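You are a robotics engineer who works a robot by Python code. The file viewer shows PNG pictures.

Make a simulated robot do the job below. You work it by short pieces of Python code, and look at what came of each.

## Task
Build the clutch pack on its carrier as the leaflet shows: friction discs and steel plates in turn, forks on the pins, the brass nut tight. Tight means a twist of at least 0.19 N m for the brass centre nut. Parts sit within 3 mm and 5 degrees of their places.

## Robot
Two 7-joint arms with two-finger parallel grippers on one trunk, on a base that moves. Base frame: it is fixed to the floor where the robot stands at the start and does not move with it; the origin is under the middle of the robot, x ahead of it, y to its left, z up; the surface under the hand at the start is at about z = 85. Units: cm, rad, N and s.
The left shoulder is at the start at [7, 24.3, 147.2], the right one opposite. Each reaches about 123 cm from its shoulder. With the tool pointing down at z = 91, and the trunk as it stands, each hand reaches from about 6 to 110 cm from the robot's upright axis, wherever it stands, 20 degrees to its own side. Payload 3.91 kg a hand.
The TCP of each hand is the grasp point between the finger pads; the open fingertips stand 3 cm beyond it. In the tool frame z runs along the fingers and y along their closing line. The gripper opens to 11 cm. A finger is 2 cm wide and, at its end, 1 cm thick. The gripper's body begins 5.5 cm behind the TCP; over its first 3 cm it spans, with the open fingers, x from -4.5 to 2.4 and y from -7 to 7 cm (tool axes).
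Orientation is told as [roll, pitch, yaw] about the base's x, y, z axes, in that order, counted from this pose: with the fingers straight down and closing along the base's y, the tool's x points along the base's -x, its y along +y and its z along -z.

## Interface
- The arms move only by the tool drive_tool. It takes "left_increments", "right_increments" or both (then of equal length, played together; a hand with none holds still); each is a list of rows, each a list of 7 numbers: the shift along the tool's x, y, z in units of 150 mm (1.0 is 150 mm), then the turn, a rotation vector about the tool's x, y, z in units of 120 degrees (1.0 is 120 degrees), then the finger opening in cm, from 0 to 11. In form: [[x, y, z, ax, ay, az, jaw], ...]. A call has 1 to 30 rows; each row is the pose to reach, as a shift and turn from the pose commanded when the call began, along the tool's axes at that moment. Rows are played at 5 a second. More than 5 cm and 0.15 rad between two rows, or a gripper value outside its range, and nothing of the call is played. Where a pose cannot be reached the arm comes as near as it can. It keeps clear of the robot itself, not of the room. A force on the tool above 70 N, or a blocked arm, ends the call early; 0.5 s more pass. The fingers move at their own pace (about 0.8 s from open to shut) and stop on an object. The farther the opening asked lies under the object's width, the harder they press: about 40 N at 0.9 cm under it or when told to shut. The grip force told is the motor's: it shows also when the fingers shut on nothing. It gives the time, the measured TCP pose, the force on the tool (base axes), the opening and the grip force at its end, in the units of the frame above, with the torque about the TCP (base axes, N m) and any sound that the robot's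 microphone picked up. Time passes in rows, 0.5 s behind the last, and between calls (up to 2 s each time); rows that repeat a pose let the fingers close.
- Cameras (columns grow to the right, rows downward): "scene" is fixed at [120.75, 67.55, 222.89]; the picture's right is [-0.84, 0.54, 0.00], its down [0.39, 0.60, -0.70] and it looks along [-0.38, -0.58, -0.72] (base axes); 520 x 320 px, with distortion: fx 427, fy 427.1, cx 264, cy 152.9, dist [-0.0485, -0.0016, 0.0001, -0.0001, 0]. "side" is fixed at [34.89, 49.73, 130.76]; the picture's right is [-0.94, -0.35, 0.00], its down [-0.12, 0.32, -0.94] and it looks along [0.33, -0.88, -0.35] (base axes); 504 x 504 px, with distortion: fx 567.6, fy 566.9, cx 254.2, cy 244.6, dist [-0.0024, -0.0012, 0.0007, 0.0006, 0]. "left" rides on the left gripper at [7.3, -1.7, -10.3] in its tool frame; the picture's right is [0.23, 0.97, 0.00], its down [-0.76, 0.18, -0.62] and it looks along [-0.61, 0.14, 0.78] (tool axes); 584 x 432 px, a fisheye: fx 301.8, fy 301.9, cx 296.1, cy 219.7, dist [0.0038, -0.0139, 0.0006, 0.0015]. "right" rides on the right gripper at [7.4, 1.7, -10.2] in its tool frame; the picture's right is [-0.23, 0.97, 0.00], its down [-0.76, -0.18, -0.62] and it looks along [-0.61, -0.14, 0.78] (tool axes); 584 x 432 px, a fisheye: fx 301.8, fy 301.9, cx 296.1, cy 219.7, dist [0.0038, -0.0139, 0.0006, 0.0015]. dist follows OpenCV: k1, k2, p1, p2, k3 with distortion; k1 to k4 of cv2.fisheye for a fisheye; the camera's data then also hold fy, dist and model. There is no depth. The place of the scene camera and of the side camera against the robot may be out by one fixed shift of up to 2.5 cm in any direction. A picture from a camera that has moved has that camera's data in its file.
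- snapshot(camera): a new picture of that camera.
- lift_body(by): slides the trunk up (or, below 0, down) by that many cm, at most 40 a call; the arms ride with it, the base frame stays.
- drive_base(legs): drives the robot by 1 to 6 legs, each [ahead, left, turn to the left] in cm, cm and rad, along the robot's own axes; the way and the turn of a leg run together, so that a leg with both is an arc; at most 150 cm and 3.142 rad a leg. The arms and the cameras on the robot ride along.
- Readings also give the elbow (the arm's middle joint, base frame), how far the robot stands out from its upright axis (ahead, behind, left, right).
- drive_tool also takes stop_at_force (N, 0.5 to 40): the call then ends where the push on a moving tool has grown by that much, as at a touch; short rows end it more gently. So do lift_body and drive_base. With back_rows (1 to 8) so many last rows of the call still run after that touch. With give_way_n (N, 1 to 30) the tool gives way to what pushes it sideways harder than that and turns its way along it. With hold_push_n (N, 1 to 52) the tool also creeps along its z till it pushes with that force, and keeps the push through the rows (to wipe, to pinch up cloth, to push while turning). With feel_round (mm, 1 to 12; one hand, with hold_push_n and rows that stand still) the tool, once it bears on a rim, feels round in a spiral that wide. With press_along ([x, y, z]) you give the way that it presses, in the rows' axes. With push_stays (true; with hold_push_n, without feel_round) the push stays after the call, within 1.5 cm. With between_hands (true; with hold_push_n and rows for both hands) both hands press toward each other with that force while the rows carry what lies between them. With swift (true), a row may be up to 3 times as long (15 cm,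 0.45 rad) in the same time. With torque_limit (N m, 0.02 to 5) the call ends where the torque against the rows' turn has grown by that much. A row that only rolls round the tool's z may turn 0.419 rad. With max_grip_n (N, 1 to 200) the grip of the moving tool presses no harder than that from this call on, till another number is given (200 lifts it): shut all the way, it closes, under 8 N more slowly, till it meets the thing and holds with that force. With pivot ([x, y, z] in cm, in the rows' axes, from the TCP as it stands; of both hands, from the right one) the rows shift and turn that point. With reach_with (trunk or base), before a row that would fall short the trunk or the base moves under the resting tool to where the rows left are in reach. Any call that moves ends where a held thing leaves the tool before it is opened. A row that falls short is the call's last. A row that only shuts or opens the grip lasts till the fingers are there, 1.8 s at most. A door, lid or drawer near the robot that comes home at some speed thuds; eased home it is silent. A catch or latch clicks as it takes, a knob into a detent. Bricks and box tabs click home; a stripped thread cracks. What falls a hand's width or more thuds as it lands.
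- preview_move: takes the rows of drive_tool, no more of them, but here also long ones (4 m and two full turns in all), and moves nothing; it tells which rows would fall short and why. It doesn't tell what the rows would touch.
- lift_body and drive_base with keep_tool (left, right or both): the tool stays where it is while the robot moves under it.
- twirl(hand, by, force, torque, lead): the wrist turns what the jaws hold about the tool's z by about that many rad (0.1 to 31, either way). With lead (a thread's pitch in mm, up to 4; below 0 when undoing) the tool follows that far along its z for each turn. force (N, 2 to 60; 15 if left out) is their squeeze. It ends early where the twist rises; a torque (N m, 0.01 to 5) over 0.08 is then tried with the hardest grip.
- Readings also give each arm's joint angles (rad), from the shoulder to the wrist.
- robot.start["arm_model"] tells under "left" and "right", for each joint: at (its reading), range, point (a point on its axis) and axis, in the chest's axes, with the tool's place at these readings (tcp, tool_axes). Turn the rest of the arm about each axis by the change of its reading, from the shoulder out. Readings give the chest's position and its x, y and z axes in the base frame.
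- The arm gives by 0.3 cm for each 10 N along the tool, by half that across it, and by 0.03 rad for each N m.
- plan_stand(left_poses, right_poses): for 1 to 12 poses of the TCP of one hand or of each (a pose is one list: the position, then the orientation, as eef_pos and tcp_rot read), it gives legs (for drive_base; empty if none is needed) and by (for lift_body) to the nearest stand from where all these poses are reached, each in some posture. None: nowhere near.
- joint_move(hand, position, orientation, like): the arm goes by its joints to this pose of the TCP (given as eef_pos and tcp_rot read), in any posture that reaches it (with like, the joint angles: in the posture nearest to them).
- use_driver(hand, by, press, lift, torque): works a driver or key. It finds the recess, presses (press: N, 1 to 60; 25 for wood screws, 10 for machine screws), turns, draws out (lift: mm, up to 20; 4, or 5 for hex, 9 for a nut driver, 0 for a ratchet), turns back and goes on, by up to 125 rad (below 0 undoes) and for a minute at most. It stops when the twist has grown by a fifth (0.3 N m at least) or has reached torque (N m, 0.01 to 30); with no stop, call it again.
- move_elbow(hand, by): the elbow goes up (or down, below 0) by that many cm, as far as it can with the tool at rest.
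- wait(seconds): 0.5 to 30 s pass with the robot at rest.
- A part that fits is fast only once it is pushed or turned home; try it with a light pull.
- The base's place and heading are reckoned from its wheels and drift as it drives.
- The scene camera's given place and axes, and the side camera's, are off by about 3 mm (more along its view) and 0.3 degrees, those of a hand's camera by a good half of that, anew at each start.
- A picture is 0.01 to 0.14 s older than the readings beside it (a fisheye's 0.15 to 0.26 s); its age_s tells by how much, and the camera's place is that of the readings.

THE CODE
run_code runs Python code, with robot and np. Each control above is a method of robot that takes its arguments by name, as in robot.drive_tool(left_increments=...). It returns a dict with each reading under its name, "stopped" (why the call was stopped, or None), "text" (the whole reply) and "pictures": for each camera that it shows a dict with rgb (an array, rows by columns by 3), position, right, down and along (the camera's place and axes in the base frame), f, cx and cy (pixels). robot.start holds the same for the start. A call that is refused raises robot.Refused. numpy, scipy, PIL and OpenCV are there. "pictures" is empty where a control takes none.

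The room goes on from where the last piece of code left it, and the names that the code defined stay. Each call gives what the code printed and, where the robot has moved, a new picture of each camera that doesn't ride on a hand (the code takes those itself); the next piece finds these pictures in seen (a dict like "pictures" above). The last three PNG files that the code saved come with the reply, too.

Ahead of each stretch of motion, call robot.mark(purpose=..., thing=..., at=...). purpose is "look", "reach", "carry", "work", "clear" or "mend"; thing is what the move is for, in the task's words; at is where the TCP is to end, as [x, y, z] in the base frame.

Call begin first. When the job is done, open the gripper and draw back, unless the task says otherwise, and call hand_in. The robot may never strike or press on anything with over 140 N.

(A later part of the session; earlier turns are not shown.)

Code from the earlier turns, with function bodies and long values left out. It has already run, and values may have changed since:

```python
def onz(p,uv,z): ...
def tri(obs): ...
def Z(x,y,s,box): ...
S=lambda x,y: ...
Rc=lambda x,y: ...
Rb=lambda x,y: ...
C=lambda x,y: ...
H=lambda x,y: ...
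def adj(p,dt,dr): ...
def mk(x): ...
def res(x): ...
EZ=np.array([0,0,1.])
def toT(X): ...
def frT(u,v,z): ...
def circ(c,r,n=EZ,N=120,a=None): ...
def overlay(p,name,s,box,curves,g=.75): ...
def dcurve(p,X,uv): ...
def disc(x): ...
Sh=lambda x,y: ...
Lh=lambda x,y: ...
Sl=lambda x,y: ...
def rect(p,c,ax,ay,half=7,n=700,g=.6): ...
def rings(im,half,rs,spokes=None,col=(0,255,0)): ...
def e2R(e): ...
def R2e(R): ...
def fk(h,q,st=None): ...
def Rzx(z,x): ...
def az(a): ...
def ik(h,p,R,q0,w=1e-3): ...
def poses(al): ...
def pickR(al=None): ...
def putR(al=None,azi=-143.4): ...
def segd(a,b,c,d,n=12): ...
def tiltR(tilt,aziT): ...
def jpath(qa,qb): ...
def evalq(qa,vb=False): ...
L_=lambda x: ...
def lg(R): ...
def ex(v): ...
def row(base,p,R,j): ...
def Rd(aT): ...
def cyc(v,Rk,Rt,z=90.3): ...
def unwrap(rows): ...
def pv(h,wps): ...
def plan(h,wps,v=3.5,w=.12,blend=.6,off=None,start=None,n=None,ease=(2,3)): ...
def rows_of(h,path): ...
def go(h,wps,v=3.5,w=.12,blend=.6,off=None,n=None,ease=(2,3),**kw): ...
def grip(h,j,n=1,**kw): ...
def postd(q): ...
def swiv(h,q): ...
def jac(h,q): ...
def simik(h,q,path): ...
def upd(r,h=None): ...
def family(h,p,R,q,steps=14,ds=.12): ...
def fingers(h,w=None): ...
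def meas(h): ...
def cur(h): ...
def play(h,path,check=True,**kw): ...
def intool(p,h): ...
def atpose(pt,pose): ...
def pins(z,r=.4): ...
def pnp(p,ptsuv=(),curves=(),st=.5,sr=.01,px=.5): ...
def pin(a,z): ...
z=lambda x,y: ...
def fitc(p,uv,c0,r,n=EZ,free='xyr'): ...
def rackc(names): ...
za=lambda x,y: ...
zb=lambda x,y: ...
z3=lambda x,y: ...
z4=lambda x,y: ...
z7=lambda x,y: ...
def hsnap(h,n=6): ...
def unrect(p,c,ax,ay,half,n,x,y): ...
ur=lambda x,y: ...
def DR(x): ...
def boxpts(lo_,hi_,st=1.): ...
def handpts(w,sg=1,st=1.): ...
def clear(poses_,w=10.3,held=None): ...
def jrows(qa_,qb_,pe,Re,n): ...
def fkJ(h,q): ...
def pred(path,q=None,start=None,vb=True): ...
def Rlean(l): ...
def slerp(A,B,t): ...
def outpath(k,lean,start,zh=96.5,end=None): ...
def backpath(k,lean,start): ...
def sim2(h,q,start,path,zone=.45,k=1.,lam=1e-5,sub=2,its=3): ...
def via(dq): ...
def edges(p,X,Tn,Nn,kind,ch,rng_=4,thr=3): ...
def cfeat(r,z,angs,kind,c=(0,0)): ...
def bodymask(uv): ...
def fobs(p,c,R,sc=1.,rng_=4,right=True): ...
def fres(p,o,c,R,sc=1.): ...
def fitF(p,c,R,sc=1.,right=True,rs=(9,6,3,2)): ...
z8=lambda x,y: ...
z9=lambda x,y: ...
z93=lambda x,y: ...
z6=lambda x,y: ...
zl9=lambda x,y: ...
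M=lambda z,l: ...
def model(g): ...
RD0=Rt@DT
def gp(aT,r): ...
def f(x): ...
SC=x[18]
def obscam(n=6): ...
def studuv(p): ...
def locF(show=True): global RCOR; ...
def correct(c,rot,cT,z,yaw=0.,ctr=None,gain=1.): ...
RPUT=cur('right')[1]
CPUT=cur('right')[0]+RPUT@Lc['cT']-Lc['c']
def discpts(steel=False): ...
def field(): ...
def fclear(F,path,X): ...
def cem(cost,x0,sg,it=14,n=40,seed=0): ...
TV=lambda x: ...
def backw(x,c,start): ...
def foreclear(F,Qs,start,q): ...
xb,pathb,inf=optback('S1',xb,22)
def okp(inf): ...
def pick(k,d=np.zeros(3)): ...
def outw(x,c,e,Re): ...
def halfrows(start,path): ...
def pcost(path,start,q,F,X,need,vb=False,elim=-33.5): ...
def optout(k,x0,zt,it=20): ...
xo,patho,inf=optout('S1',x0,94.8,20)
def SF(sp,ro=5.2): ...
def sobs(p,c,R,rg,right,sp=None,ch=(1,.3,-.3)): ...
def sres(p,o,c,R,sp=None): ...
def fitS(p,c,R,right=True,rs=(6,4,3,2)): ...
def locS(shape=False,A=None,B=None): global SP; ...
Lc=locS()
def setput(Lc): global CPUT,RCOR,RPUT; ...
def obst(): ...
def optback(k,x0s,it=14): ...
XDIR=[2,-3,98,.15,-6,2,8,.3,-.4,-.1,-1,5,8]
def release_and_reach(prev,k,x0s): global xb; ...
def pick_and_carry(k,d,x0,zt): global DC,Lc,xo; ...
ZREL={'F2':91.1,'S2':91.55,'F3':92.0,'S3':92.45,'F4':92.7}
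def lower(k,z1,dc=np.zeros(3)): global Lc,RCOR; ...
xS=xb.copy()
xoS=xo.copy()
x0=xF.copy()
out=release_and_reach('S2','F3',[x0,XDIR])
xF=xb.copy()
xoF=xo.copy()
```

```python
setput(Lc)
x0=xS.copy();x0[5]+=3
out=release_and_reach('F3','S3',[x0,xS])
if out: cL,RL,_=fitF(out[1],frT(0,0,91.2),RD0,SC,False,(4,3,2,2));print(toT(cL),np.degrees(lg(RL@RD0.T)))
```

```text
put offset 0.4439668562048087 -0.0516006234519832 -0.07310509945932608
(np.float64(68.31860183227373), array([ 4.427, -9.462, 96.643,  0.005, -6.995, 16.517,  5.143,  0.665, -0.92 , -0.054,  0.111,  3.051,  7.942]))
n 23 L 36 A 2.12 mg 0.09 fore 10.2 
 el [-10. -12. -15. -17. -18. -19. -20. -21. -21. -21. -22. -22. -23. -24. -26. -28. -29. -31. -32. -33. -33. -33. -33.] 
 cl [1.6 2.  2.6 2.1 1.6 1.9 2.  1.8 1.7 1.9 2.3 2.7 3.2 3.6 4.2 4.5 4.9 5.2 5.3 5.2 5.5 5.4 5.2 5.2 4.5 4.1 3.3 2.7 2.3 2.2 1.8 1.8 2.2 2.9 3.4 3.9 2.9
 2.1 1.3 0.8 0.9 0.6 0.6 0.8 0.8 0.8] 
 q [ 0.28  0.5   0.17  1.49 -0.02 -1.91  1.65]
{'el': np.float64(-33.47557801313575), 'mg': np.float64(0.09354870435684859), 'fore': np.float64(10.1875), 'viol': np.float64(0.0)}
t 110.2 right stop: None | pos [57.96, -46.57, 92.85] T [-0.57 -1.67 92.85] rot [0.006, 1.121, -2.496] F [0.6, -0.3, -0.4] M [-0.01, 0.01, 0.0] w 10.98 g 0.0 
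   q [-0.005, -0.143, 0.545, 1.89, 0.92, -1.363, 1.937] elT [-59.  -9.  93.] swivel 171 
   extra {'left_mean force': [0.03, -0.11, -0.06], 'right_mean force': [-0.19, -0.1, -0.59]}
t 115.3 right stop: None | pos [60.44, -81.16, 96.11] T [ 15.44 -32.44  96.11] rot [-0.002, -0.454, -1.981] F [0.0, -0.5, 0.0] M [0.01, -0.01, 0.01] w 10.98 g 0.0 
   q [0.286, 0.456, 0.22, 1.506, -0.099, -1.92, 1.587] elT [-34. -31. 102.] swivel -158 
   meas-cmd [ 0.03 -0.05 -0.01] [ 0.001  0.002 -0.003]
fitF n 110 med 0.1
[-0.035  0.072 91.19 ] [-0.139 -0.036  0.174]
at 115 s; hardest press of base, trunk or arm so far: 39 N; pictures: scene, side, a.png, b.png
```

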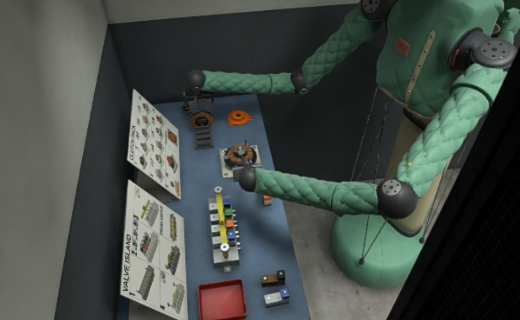

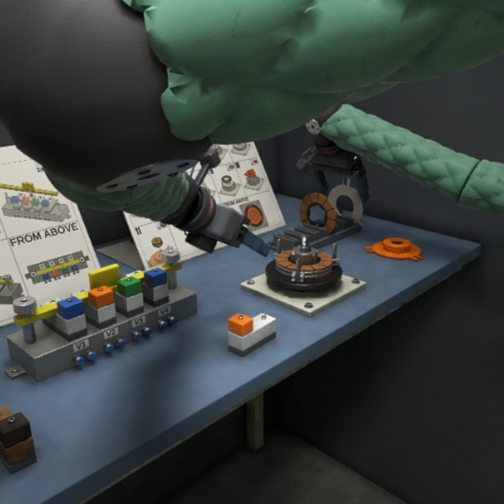

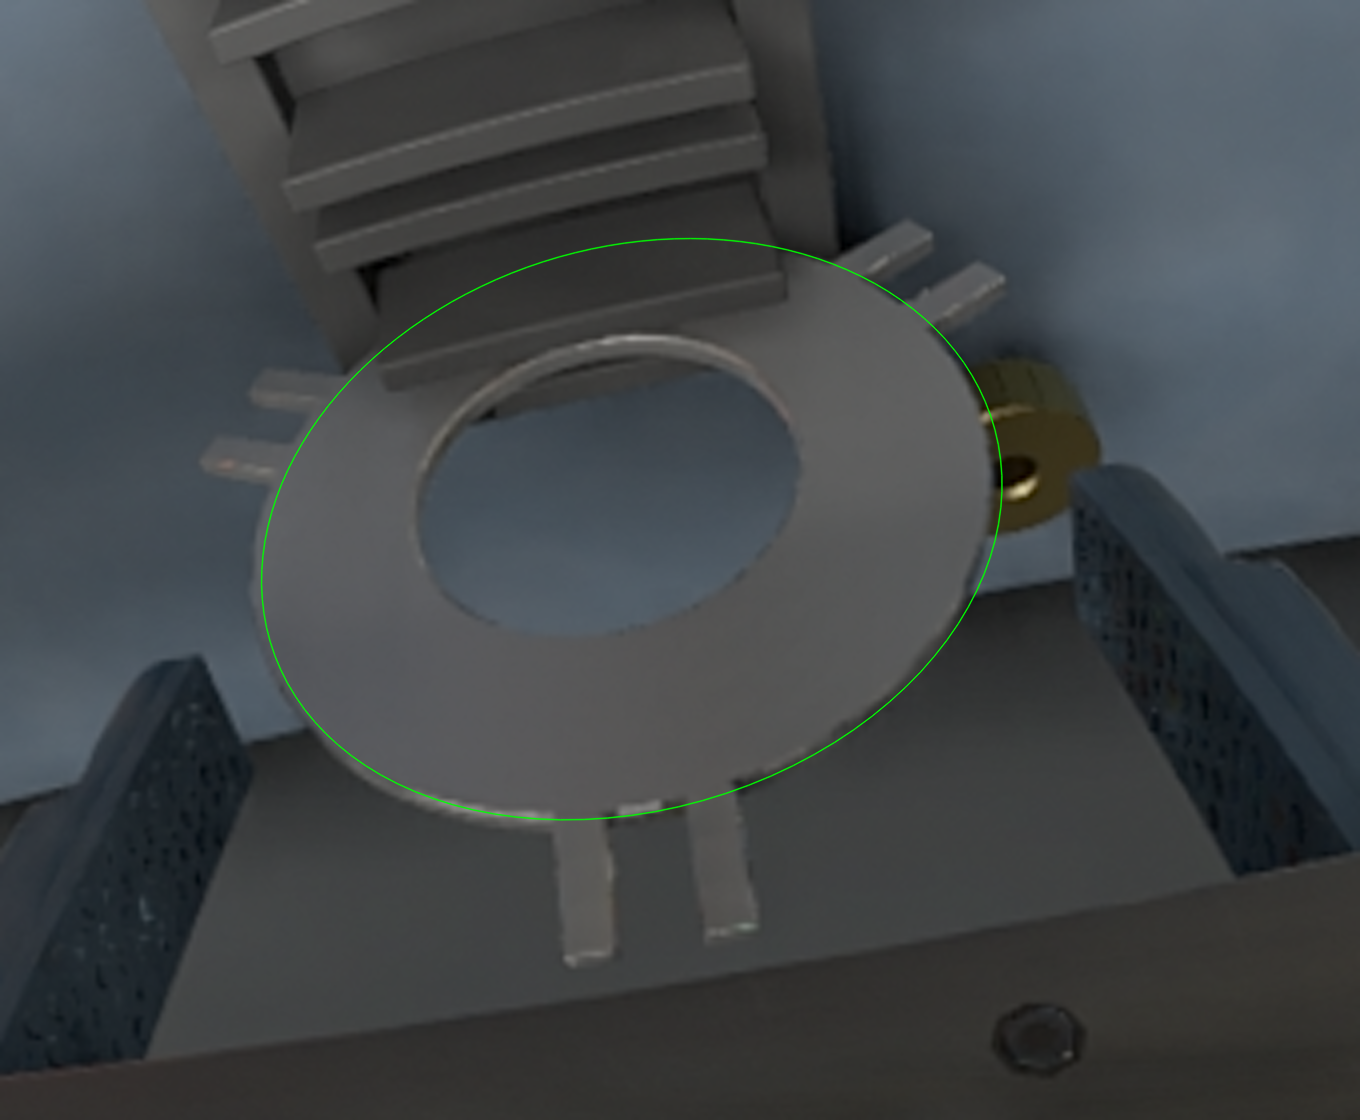

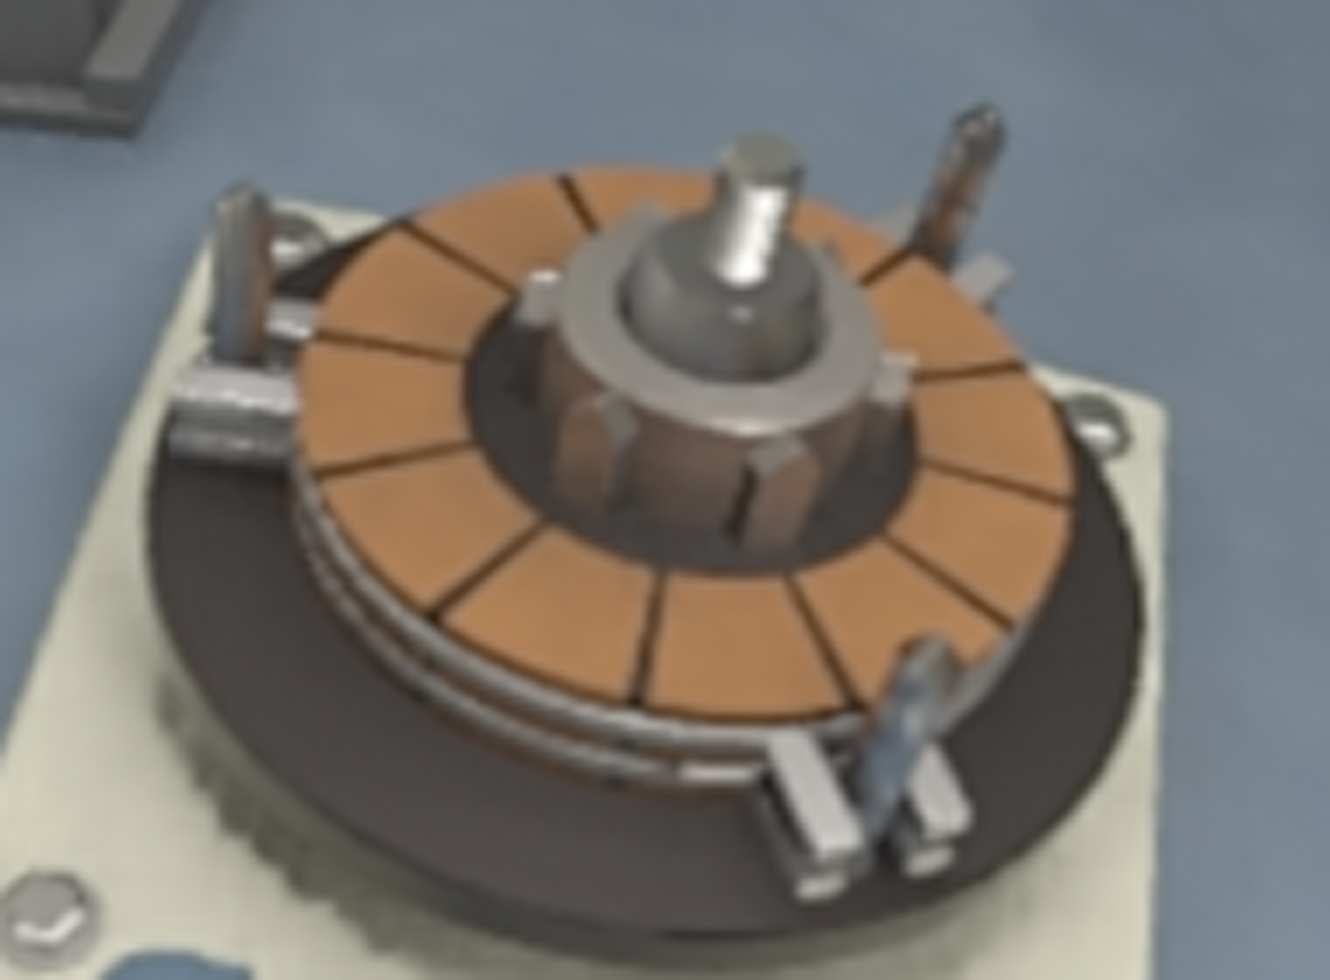

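```python
AS3=out[0];ZREL['S3']=92.25
x0=xoS.copy();x0[5]+=2
pick_and_carry('S3',TV([-.1,0,-.03]),x0,94.5)
```

```text
elbow v [-31. -31. -31. -30. -30.] margin 0.09 q2min 0.42 end [ 0.28  0.42  0.24  1.47 -0.13 -1.87  1.58]
t 116.9 right stop: None | pos [60.1, -81.0, 93.17] T [ 15.07 -32.42  93.17] rot [0.0, -0.454, -1.982] F [0.6, 0.3, 0.2] M [-0.04, -0.01, 0.03] w 10.98 g 0.0 
   q [0.271, 0.449, 0.209, 1.47, -0.096, -1.869, 1.609] elT [-34. -31. 101.] swivel -157 
   meas-cmd [-0.24 -0.04  0.08] [-0.     0.    -0.003]
t 117.5 right stop: None | pos [60.05, -81.0, 93.17] T [ 15.02 -32.44  93.17] rot [0.0, -0.454, -1.981] F [0.8, -0.1, 0.6] M [-0.05, -0.03, 0.03] w 10.26 g 40.1 
   q [0.269, 0.449, 0.209, 1.471, -0.094, -1.869, 1.609] elT [-35. -31. 101.] swivel -157 
   extra {'left_mean force': [-0.01, -0.3, 0.02], 'right_mean force': [-0.05, 0.12, 0.32]}
(np.float64(69.34169982969695), array([ 1.272, -2.319, 99.252,  0.002, -7.746,  7.835,  9.388,  0.543, -0.295, -0.154, -2.459,  4.042,  1.081]))
n 20 L 43 A 1.66 mg 0.06 fore 9.8 
 el [-31. -31. -31. -31. -29. -27. -25. -22. -20. -17. -14. -12. -10.  -9.  -7.  -6.  -5.  -6.  -8.  -9.] 
 cl [0.  0.  0.  0.  0.2 0.8 1.3 2.  2.5 3.3 4.  4.5 3.5 2.6 2.  2.  1.9 2.1 2.9 3.8 4.8 5.6 6.2 6.7 5.6 4.8 4.3 3.6 2.6 2.5 2.8 3.  2.5 2.2 2.  2.  1.7
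 1.  0.6 0.4] 
 q [ 0.   -0.14  0.54  1.94  0.91 -1.4   1.99]
{'el': np.float64(-31.473039772059256), 'mg': np.float64(0.060273139844852164), 'fore': np.float64(9.771180152893066), 'viol': np.float64(0.04644661545753481)}
t 121.9 right stop: None | pos [57.86, -46.73, 95.46] T [-0.6  -1.86 95.46] rot [0.007, 1.115, -2.491] F [-0.3, -0.2, -1.7] M [0.0, 0.04, -0.03] w 10.26 g 40.1 
   q [0.0, -0.127, 0.532, 1.934, 0.915, -1.393, 1.99] elT [-58.  -9.  94.] swivel 172 
   meas-cmd [ 0.01  0.02 -0.11] [-0.001  0.003  0.003]
fitS n 67 med 0.1
fitS n 52 med 0.08
in tool [-0.099  0.025  2.373] [-0.106 -0.013  0.177] | pred [ 0.01  -0.023 94.477] left [ 0.069 -0.114 94.732] stud r 0.40 e 0.06 shift [0.159 0.623 0.114 0.571]
PLATE top [ 0.07  -0.195 94.671] rot [-0.159 -0.001  0.382] rcor [-0.339  0.057  0.299 -0.001  0.005  0.   ]
at 122 s; hardest press of base, trunk or arm so far: 39 N; pictures: scene, side, a.png, b.png
```

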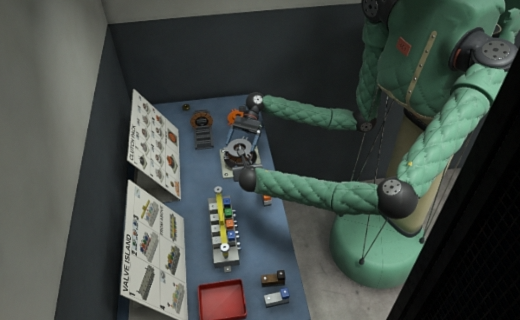

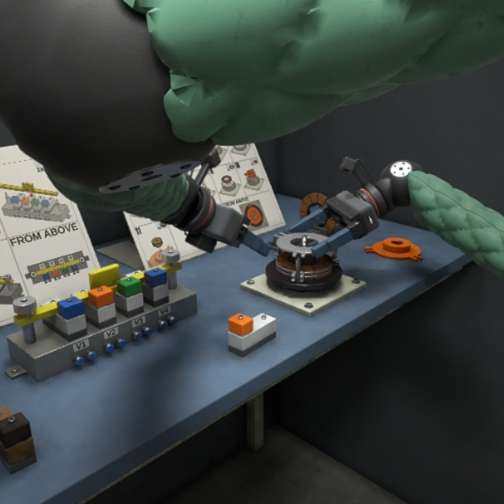

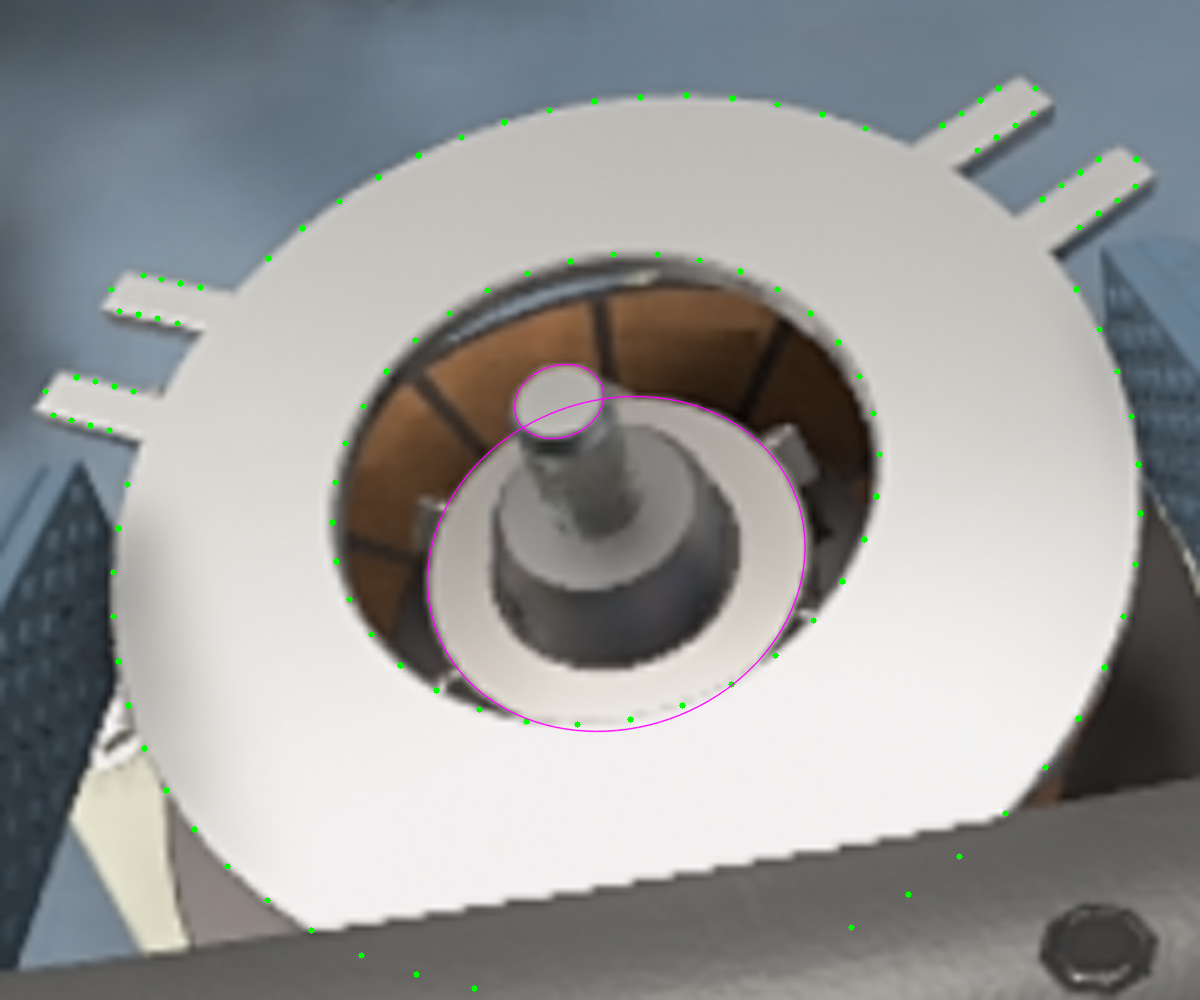

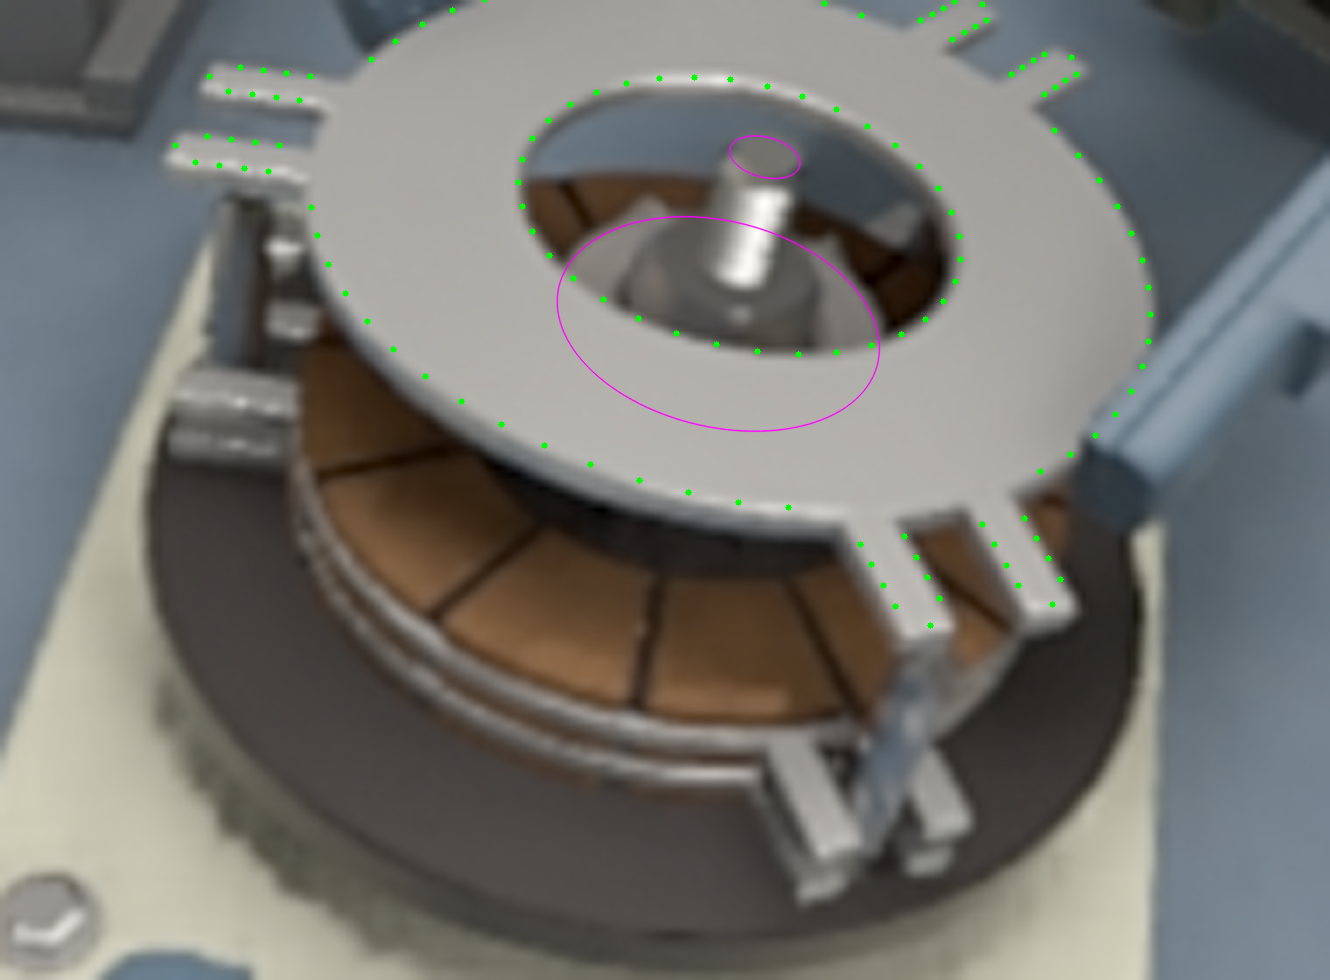

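```python
lower('S3',94.2,TV([-.02,0.02,0]))
```

```text
t 123.3 right stop: stopped in row 5 (right hand): the force on the tool changed by as much as was asked; the commanded pose now lies on the row's line, as far along as the tool got | pos [57.83, -46.56, 94.67] T [-0.7  -1.72 94.67] rot [0.007, 1.115, -2.491] F [-0.7, -0.7, -1.2] M [-0.04, 0.07, -0.01] w 10.26 g 39.7 
   q [-0.003, -0.131, 0.532, 1.922, 0.915, -1.381, 1.976] elT [-59. -10.  93.] swivel 171 
   extra {'stopped in row 5 (right hand)': "the force on the tool changed by as much as was asked; the commanded pose now lies on the row's line, as far along as the tool got"}
fitS n 67 med 0.1
fitS n 69 med 0.09
in tool [-0.084  0.02   2.375] [0.147 0.054 0.116] | pred [-0.019 -0.026 93.813] left [-0.023  0.107 93.62 ] stud r 0.42 e 0.13 shift [0.272 0.225 0.167 0.183]
PLATE top [-0.03  -0.008 93.528] rot [-0.33   0.02   0.373] rcor [-0.375  0.05  -0.019  0.001  0.002 -0.   ]
at 123 s; hardest press of base, trunk or arm so far: 39 N; pictures: scene, side, a.png, b.png
```

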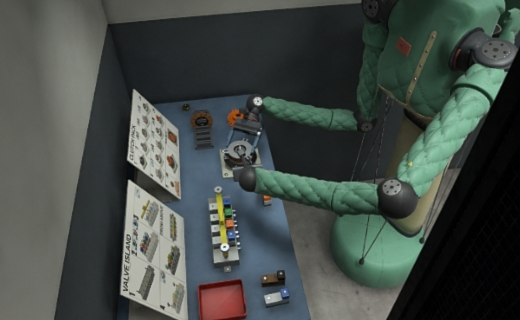

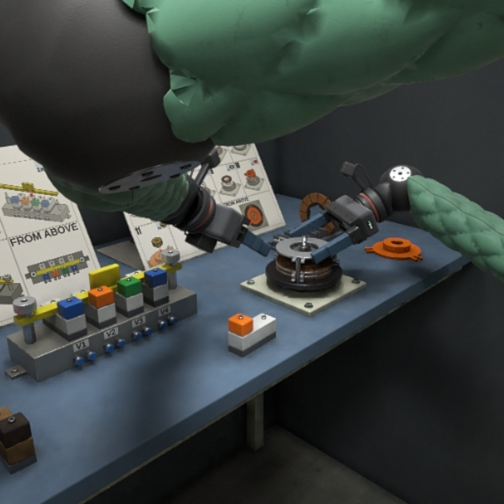

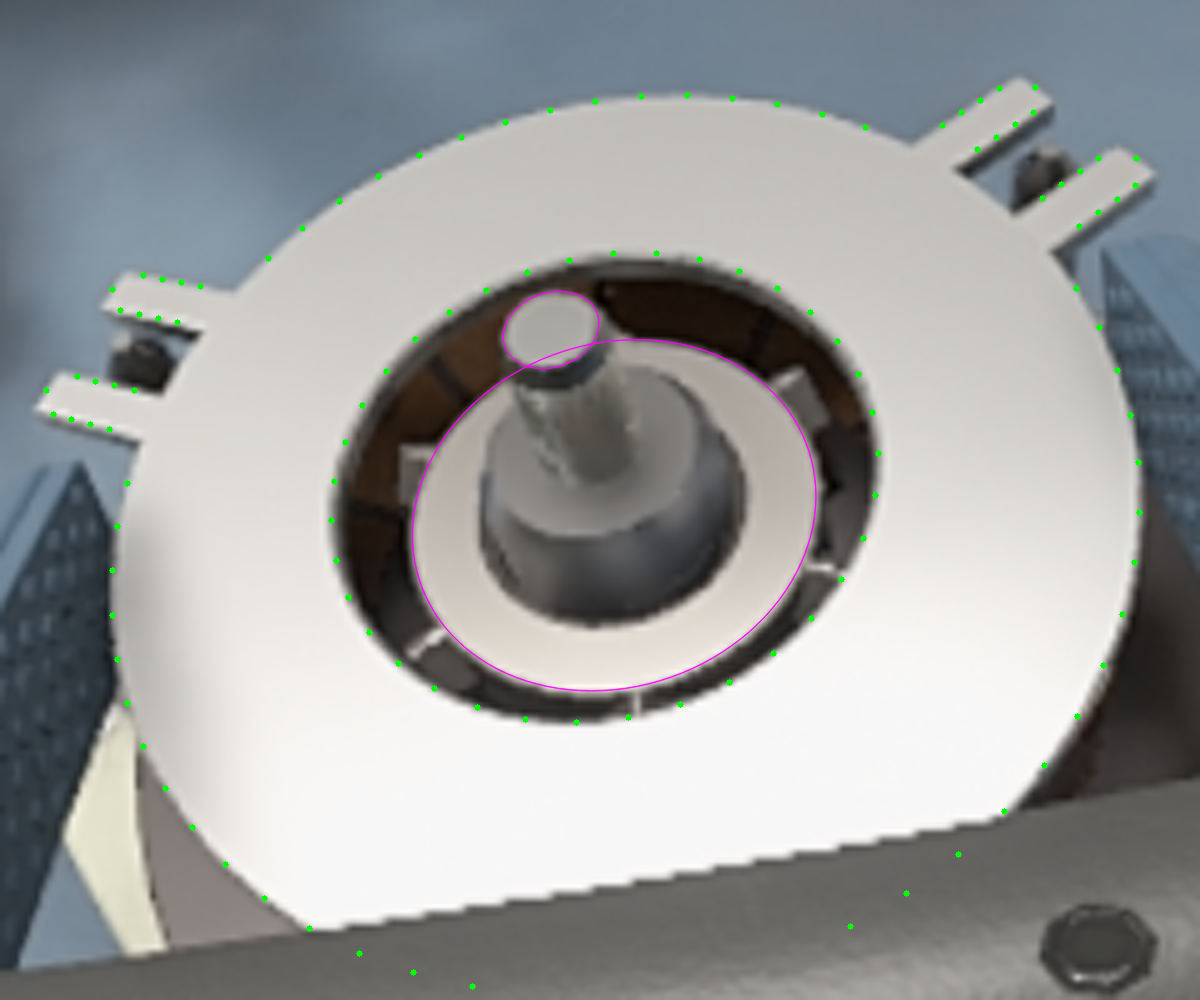

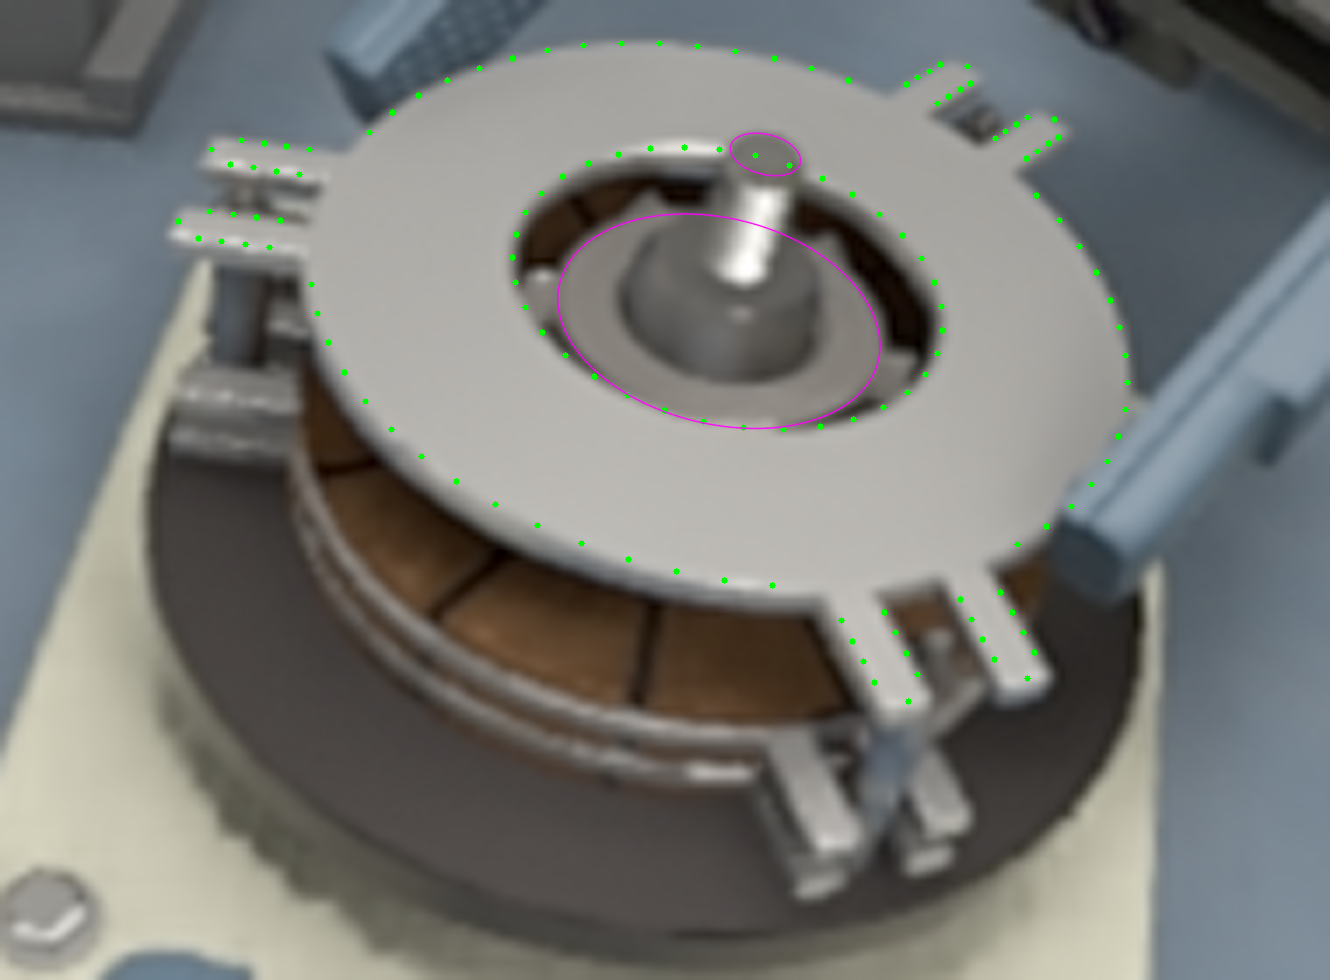

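```python
lower('S3',93.3)
```

```text
t 124.8 right stop: stopped in row 5 (right hand): the force on the tool changed by as much as was asked; the commanded pose now lies on the row's line, as far along as the tool got | pos [57.79, -46.72, 93.73] T [-0.67 -1.88 93.73] rot [0.0, 1.121, -2.503] F [0.1, -1.6, -2.0] M [-0.01, 0.04, -0.03] w 10.26 g 39.9 
   q [-0.007, -0.134, 0.536, 1.906, 0.922, -1.367, 1.962] elT [-59.  -9.  93.] swivel 171 
   extra {'stopped in row 5 (right hand)': "the force on the tool changed by as much as was asked; the commanded pose now lies on the row's line, as far along as the tool got"}
fitS n 67 med 0.1
fitS n 69 med 0.11
in tool [-0.08   0.022  2.37 ] [0.158 0.061 0.095] | pred [ 0.008 -0.173 92.604] left [ 0.028  0.104 92.701] stud r 0.38 e 0.12 shift [0.26  0.232 0.181 0.188]
PLATE top [ 0.023  0.031 92.644] rot [ 0.212 -0.013  0.026] rcor [-0.306  0.211 -0.004  0.003  0.    -0.001]
at 125 s; hardest press of base, trunk or arm so far: 39 N; pictures: scene, side, a.png, b.png
```

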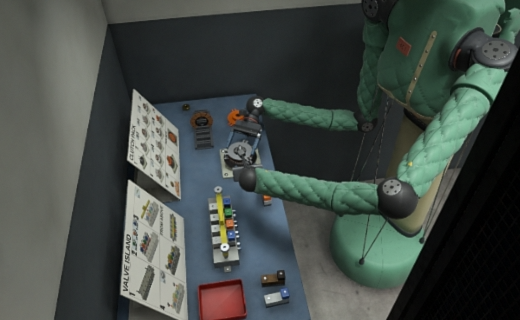

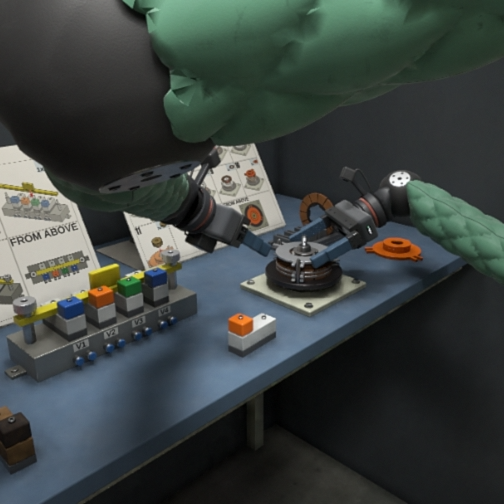

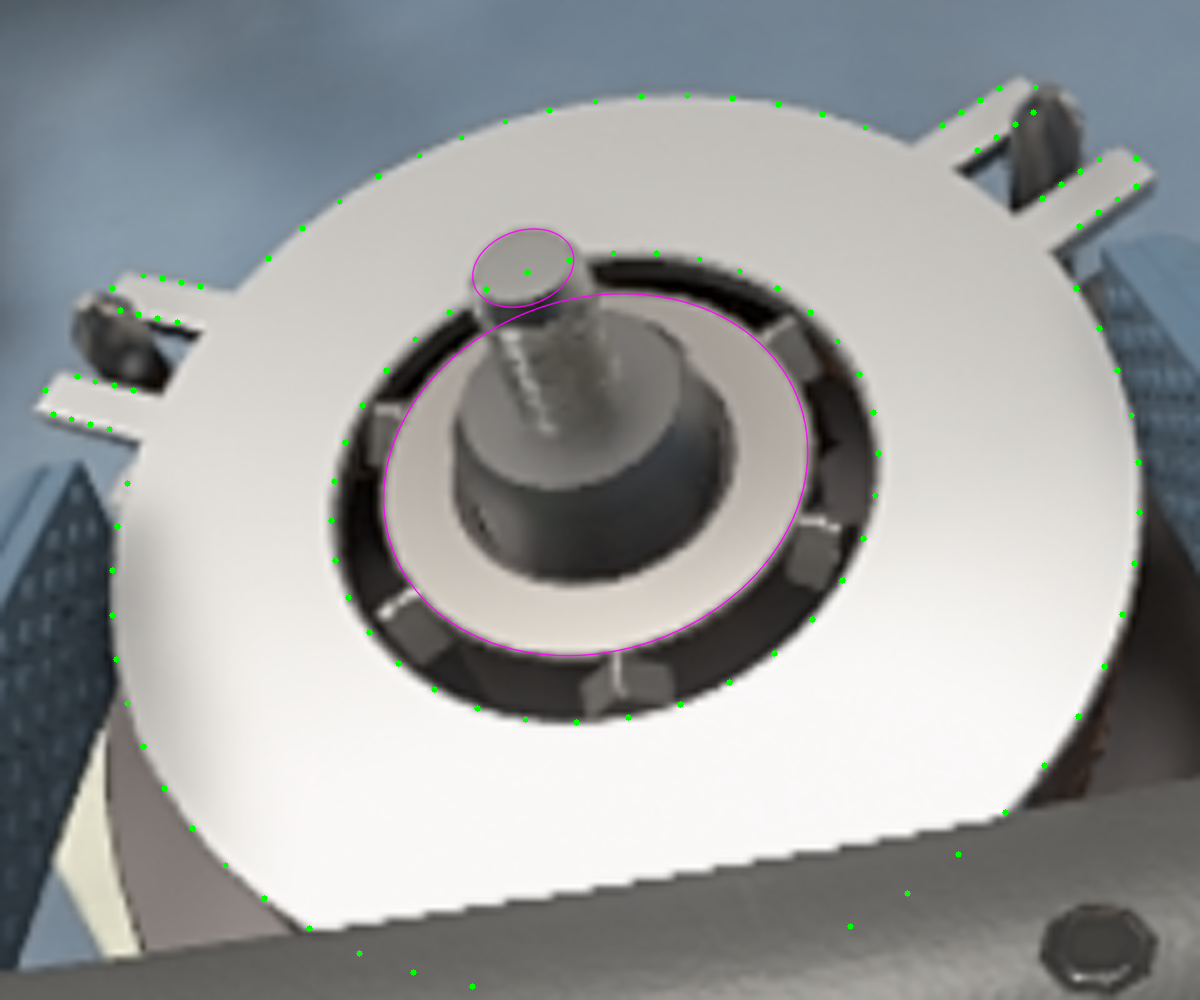

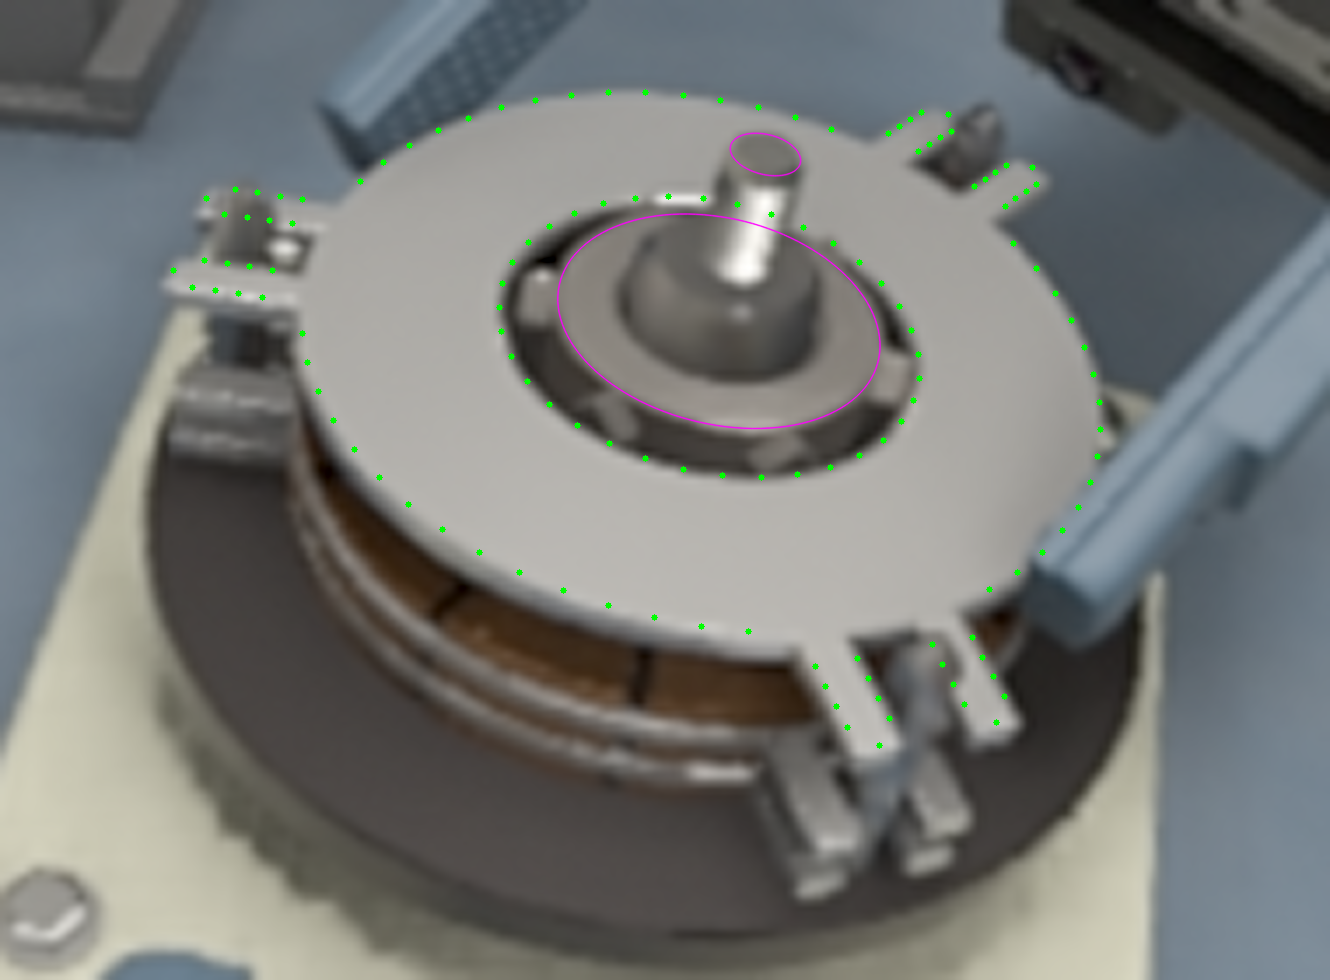

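```python
Rk=RPUT.copy();Ck=CPUT.copy();setput(Lc);CPUT=(CPUT+2*Ck)/3;RPUT=slerp(Rk,RPUT,.3)
p_,R_=cur('right')
r=go('right',[(p_-.42*EZ+TV([-.02,-.02,0]),R_)],v=.4,ease=(1,1),stop_at_force=8)
x0=xF.copy();x0[5]+=2.5
out=release_and_reach('S3','F4',[x0,XDIR])
if out: cL,RL,_=fitS(out[1],frT(0,0,91.55),RD0,False,(4,3,2,2));print(toT(cL),np.degrees(lg(RL@RD0.T)))
```

```text
put offset 0.3771562903115185 -0.10375305275403111 -0.01630445082751919
t 125.7 right stop: None | pos [57.84, -46.67, 93.31] T [-0.64 -1.81 93.31] rot [0.0, 1.121, -2.504] F [-0.1, -0.6, -1.9] M [-0.04, 0.01, -0.03] w 10.26 g 39.9 
   q [-0.009, -0.136, 0.536, 1.899, 0.925, -1.361, 1.955] elT [-59.  -9.  93.] swivel 171 
   meas-cmd [0.05 0.09 0.  ] [-0.     0.    -0.001]
(np.float64(61.22603372024681), array([ 4.822, -8.074, 96.146, -0.001, -4.25 ,  7.172,  4.066,  0.702, -0.962, -0.045, -0.796,  3.099, 21.067]))
n 23 L 28 A 2.24 mg 0.05 fore 10.4 
 el [-11. -13. -15. -17. -18. -19. -19. -20. -20. -20. -20. -20. -20. -21. -22. -23. -23. -24. -24. -23. -23. -22. -21.] 
 cl [1.8 2.2 2.5 2.1 1.6 1.8 2.  2.  2.  2.4 2.6 2.9 3.4 3.9 3.6 3.7 3.8 3.9 4.1 4.5 5.  5.  4.8 4.5 4.5 4.3 3.8 3.5 3.  2.7 2.3 1.9 1.5 1.3 1.1 1.1 0.8
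 0.6 0.5 0.8 0.8 0.8 0.8 0.8 0.8 0.8] 
 q [ 0.36  0.29  0.2   1.51 -0.28 -1.96  1.58]
{'el': np.float64(-24.007162555630863), 'mg': np.float64(0.050054613368024414), 'fore': np.float64(10.4375), 'viol': np.float64(0.0)}
t 126.3 right stop: None | pos [57.75, -46.7, 93.32] T [-0.71 -1.88 93.32] rot [-0.001, 1.121, -2.509] F [0.2, 0.5, 0.2] M [-0.02, -0.04, 0.02] w 11.0 g 0.0 
   q [-0.009, -0.134, 0.536, 1.899, 0.923, -1.363, 1.957] elT [-59.  -9.  93.] swivel 171 
   extra {'left_mean force': [-0.04, 0.2, -0.42], 'right_mean force': [-0.34, -0.22, -1.25]}
t 131.3 right stop: None | pos [64.68, -71.16, 96.03] T [ 15.36 -21.57  96.03] rot [0.0, -0.457, -1.98] F [0.2, 0.0, 0.7] M [0.0, 0.02, 0.05] w 11.0 g 0.1 
   q [0.36, 0.276, 0.215, 1.52, -0.298, -1.96, 1.566] elT [-33. -21. 100.] swivel -169 
   meas-cmd [-0.05  0.06 -0.09] [-0.003  0.001 -0.001]
fitF n 93 med 0.1
next disc off [-0.017 -0.119 -0.089] [-0.028  0.93   0.101]
fitS n 66 med 0.1
[-0.026  0.113 91.551] [ 0.021 -0.091 -0.034]
at 131 s; hardest press of base, trunk or arm so far: 39 N; pictures: scene, side, a.png, b.png
```

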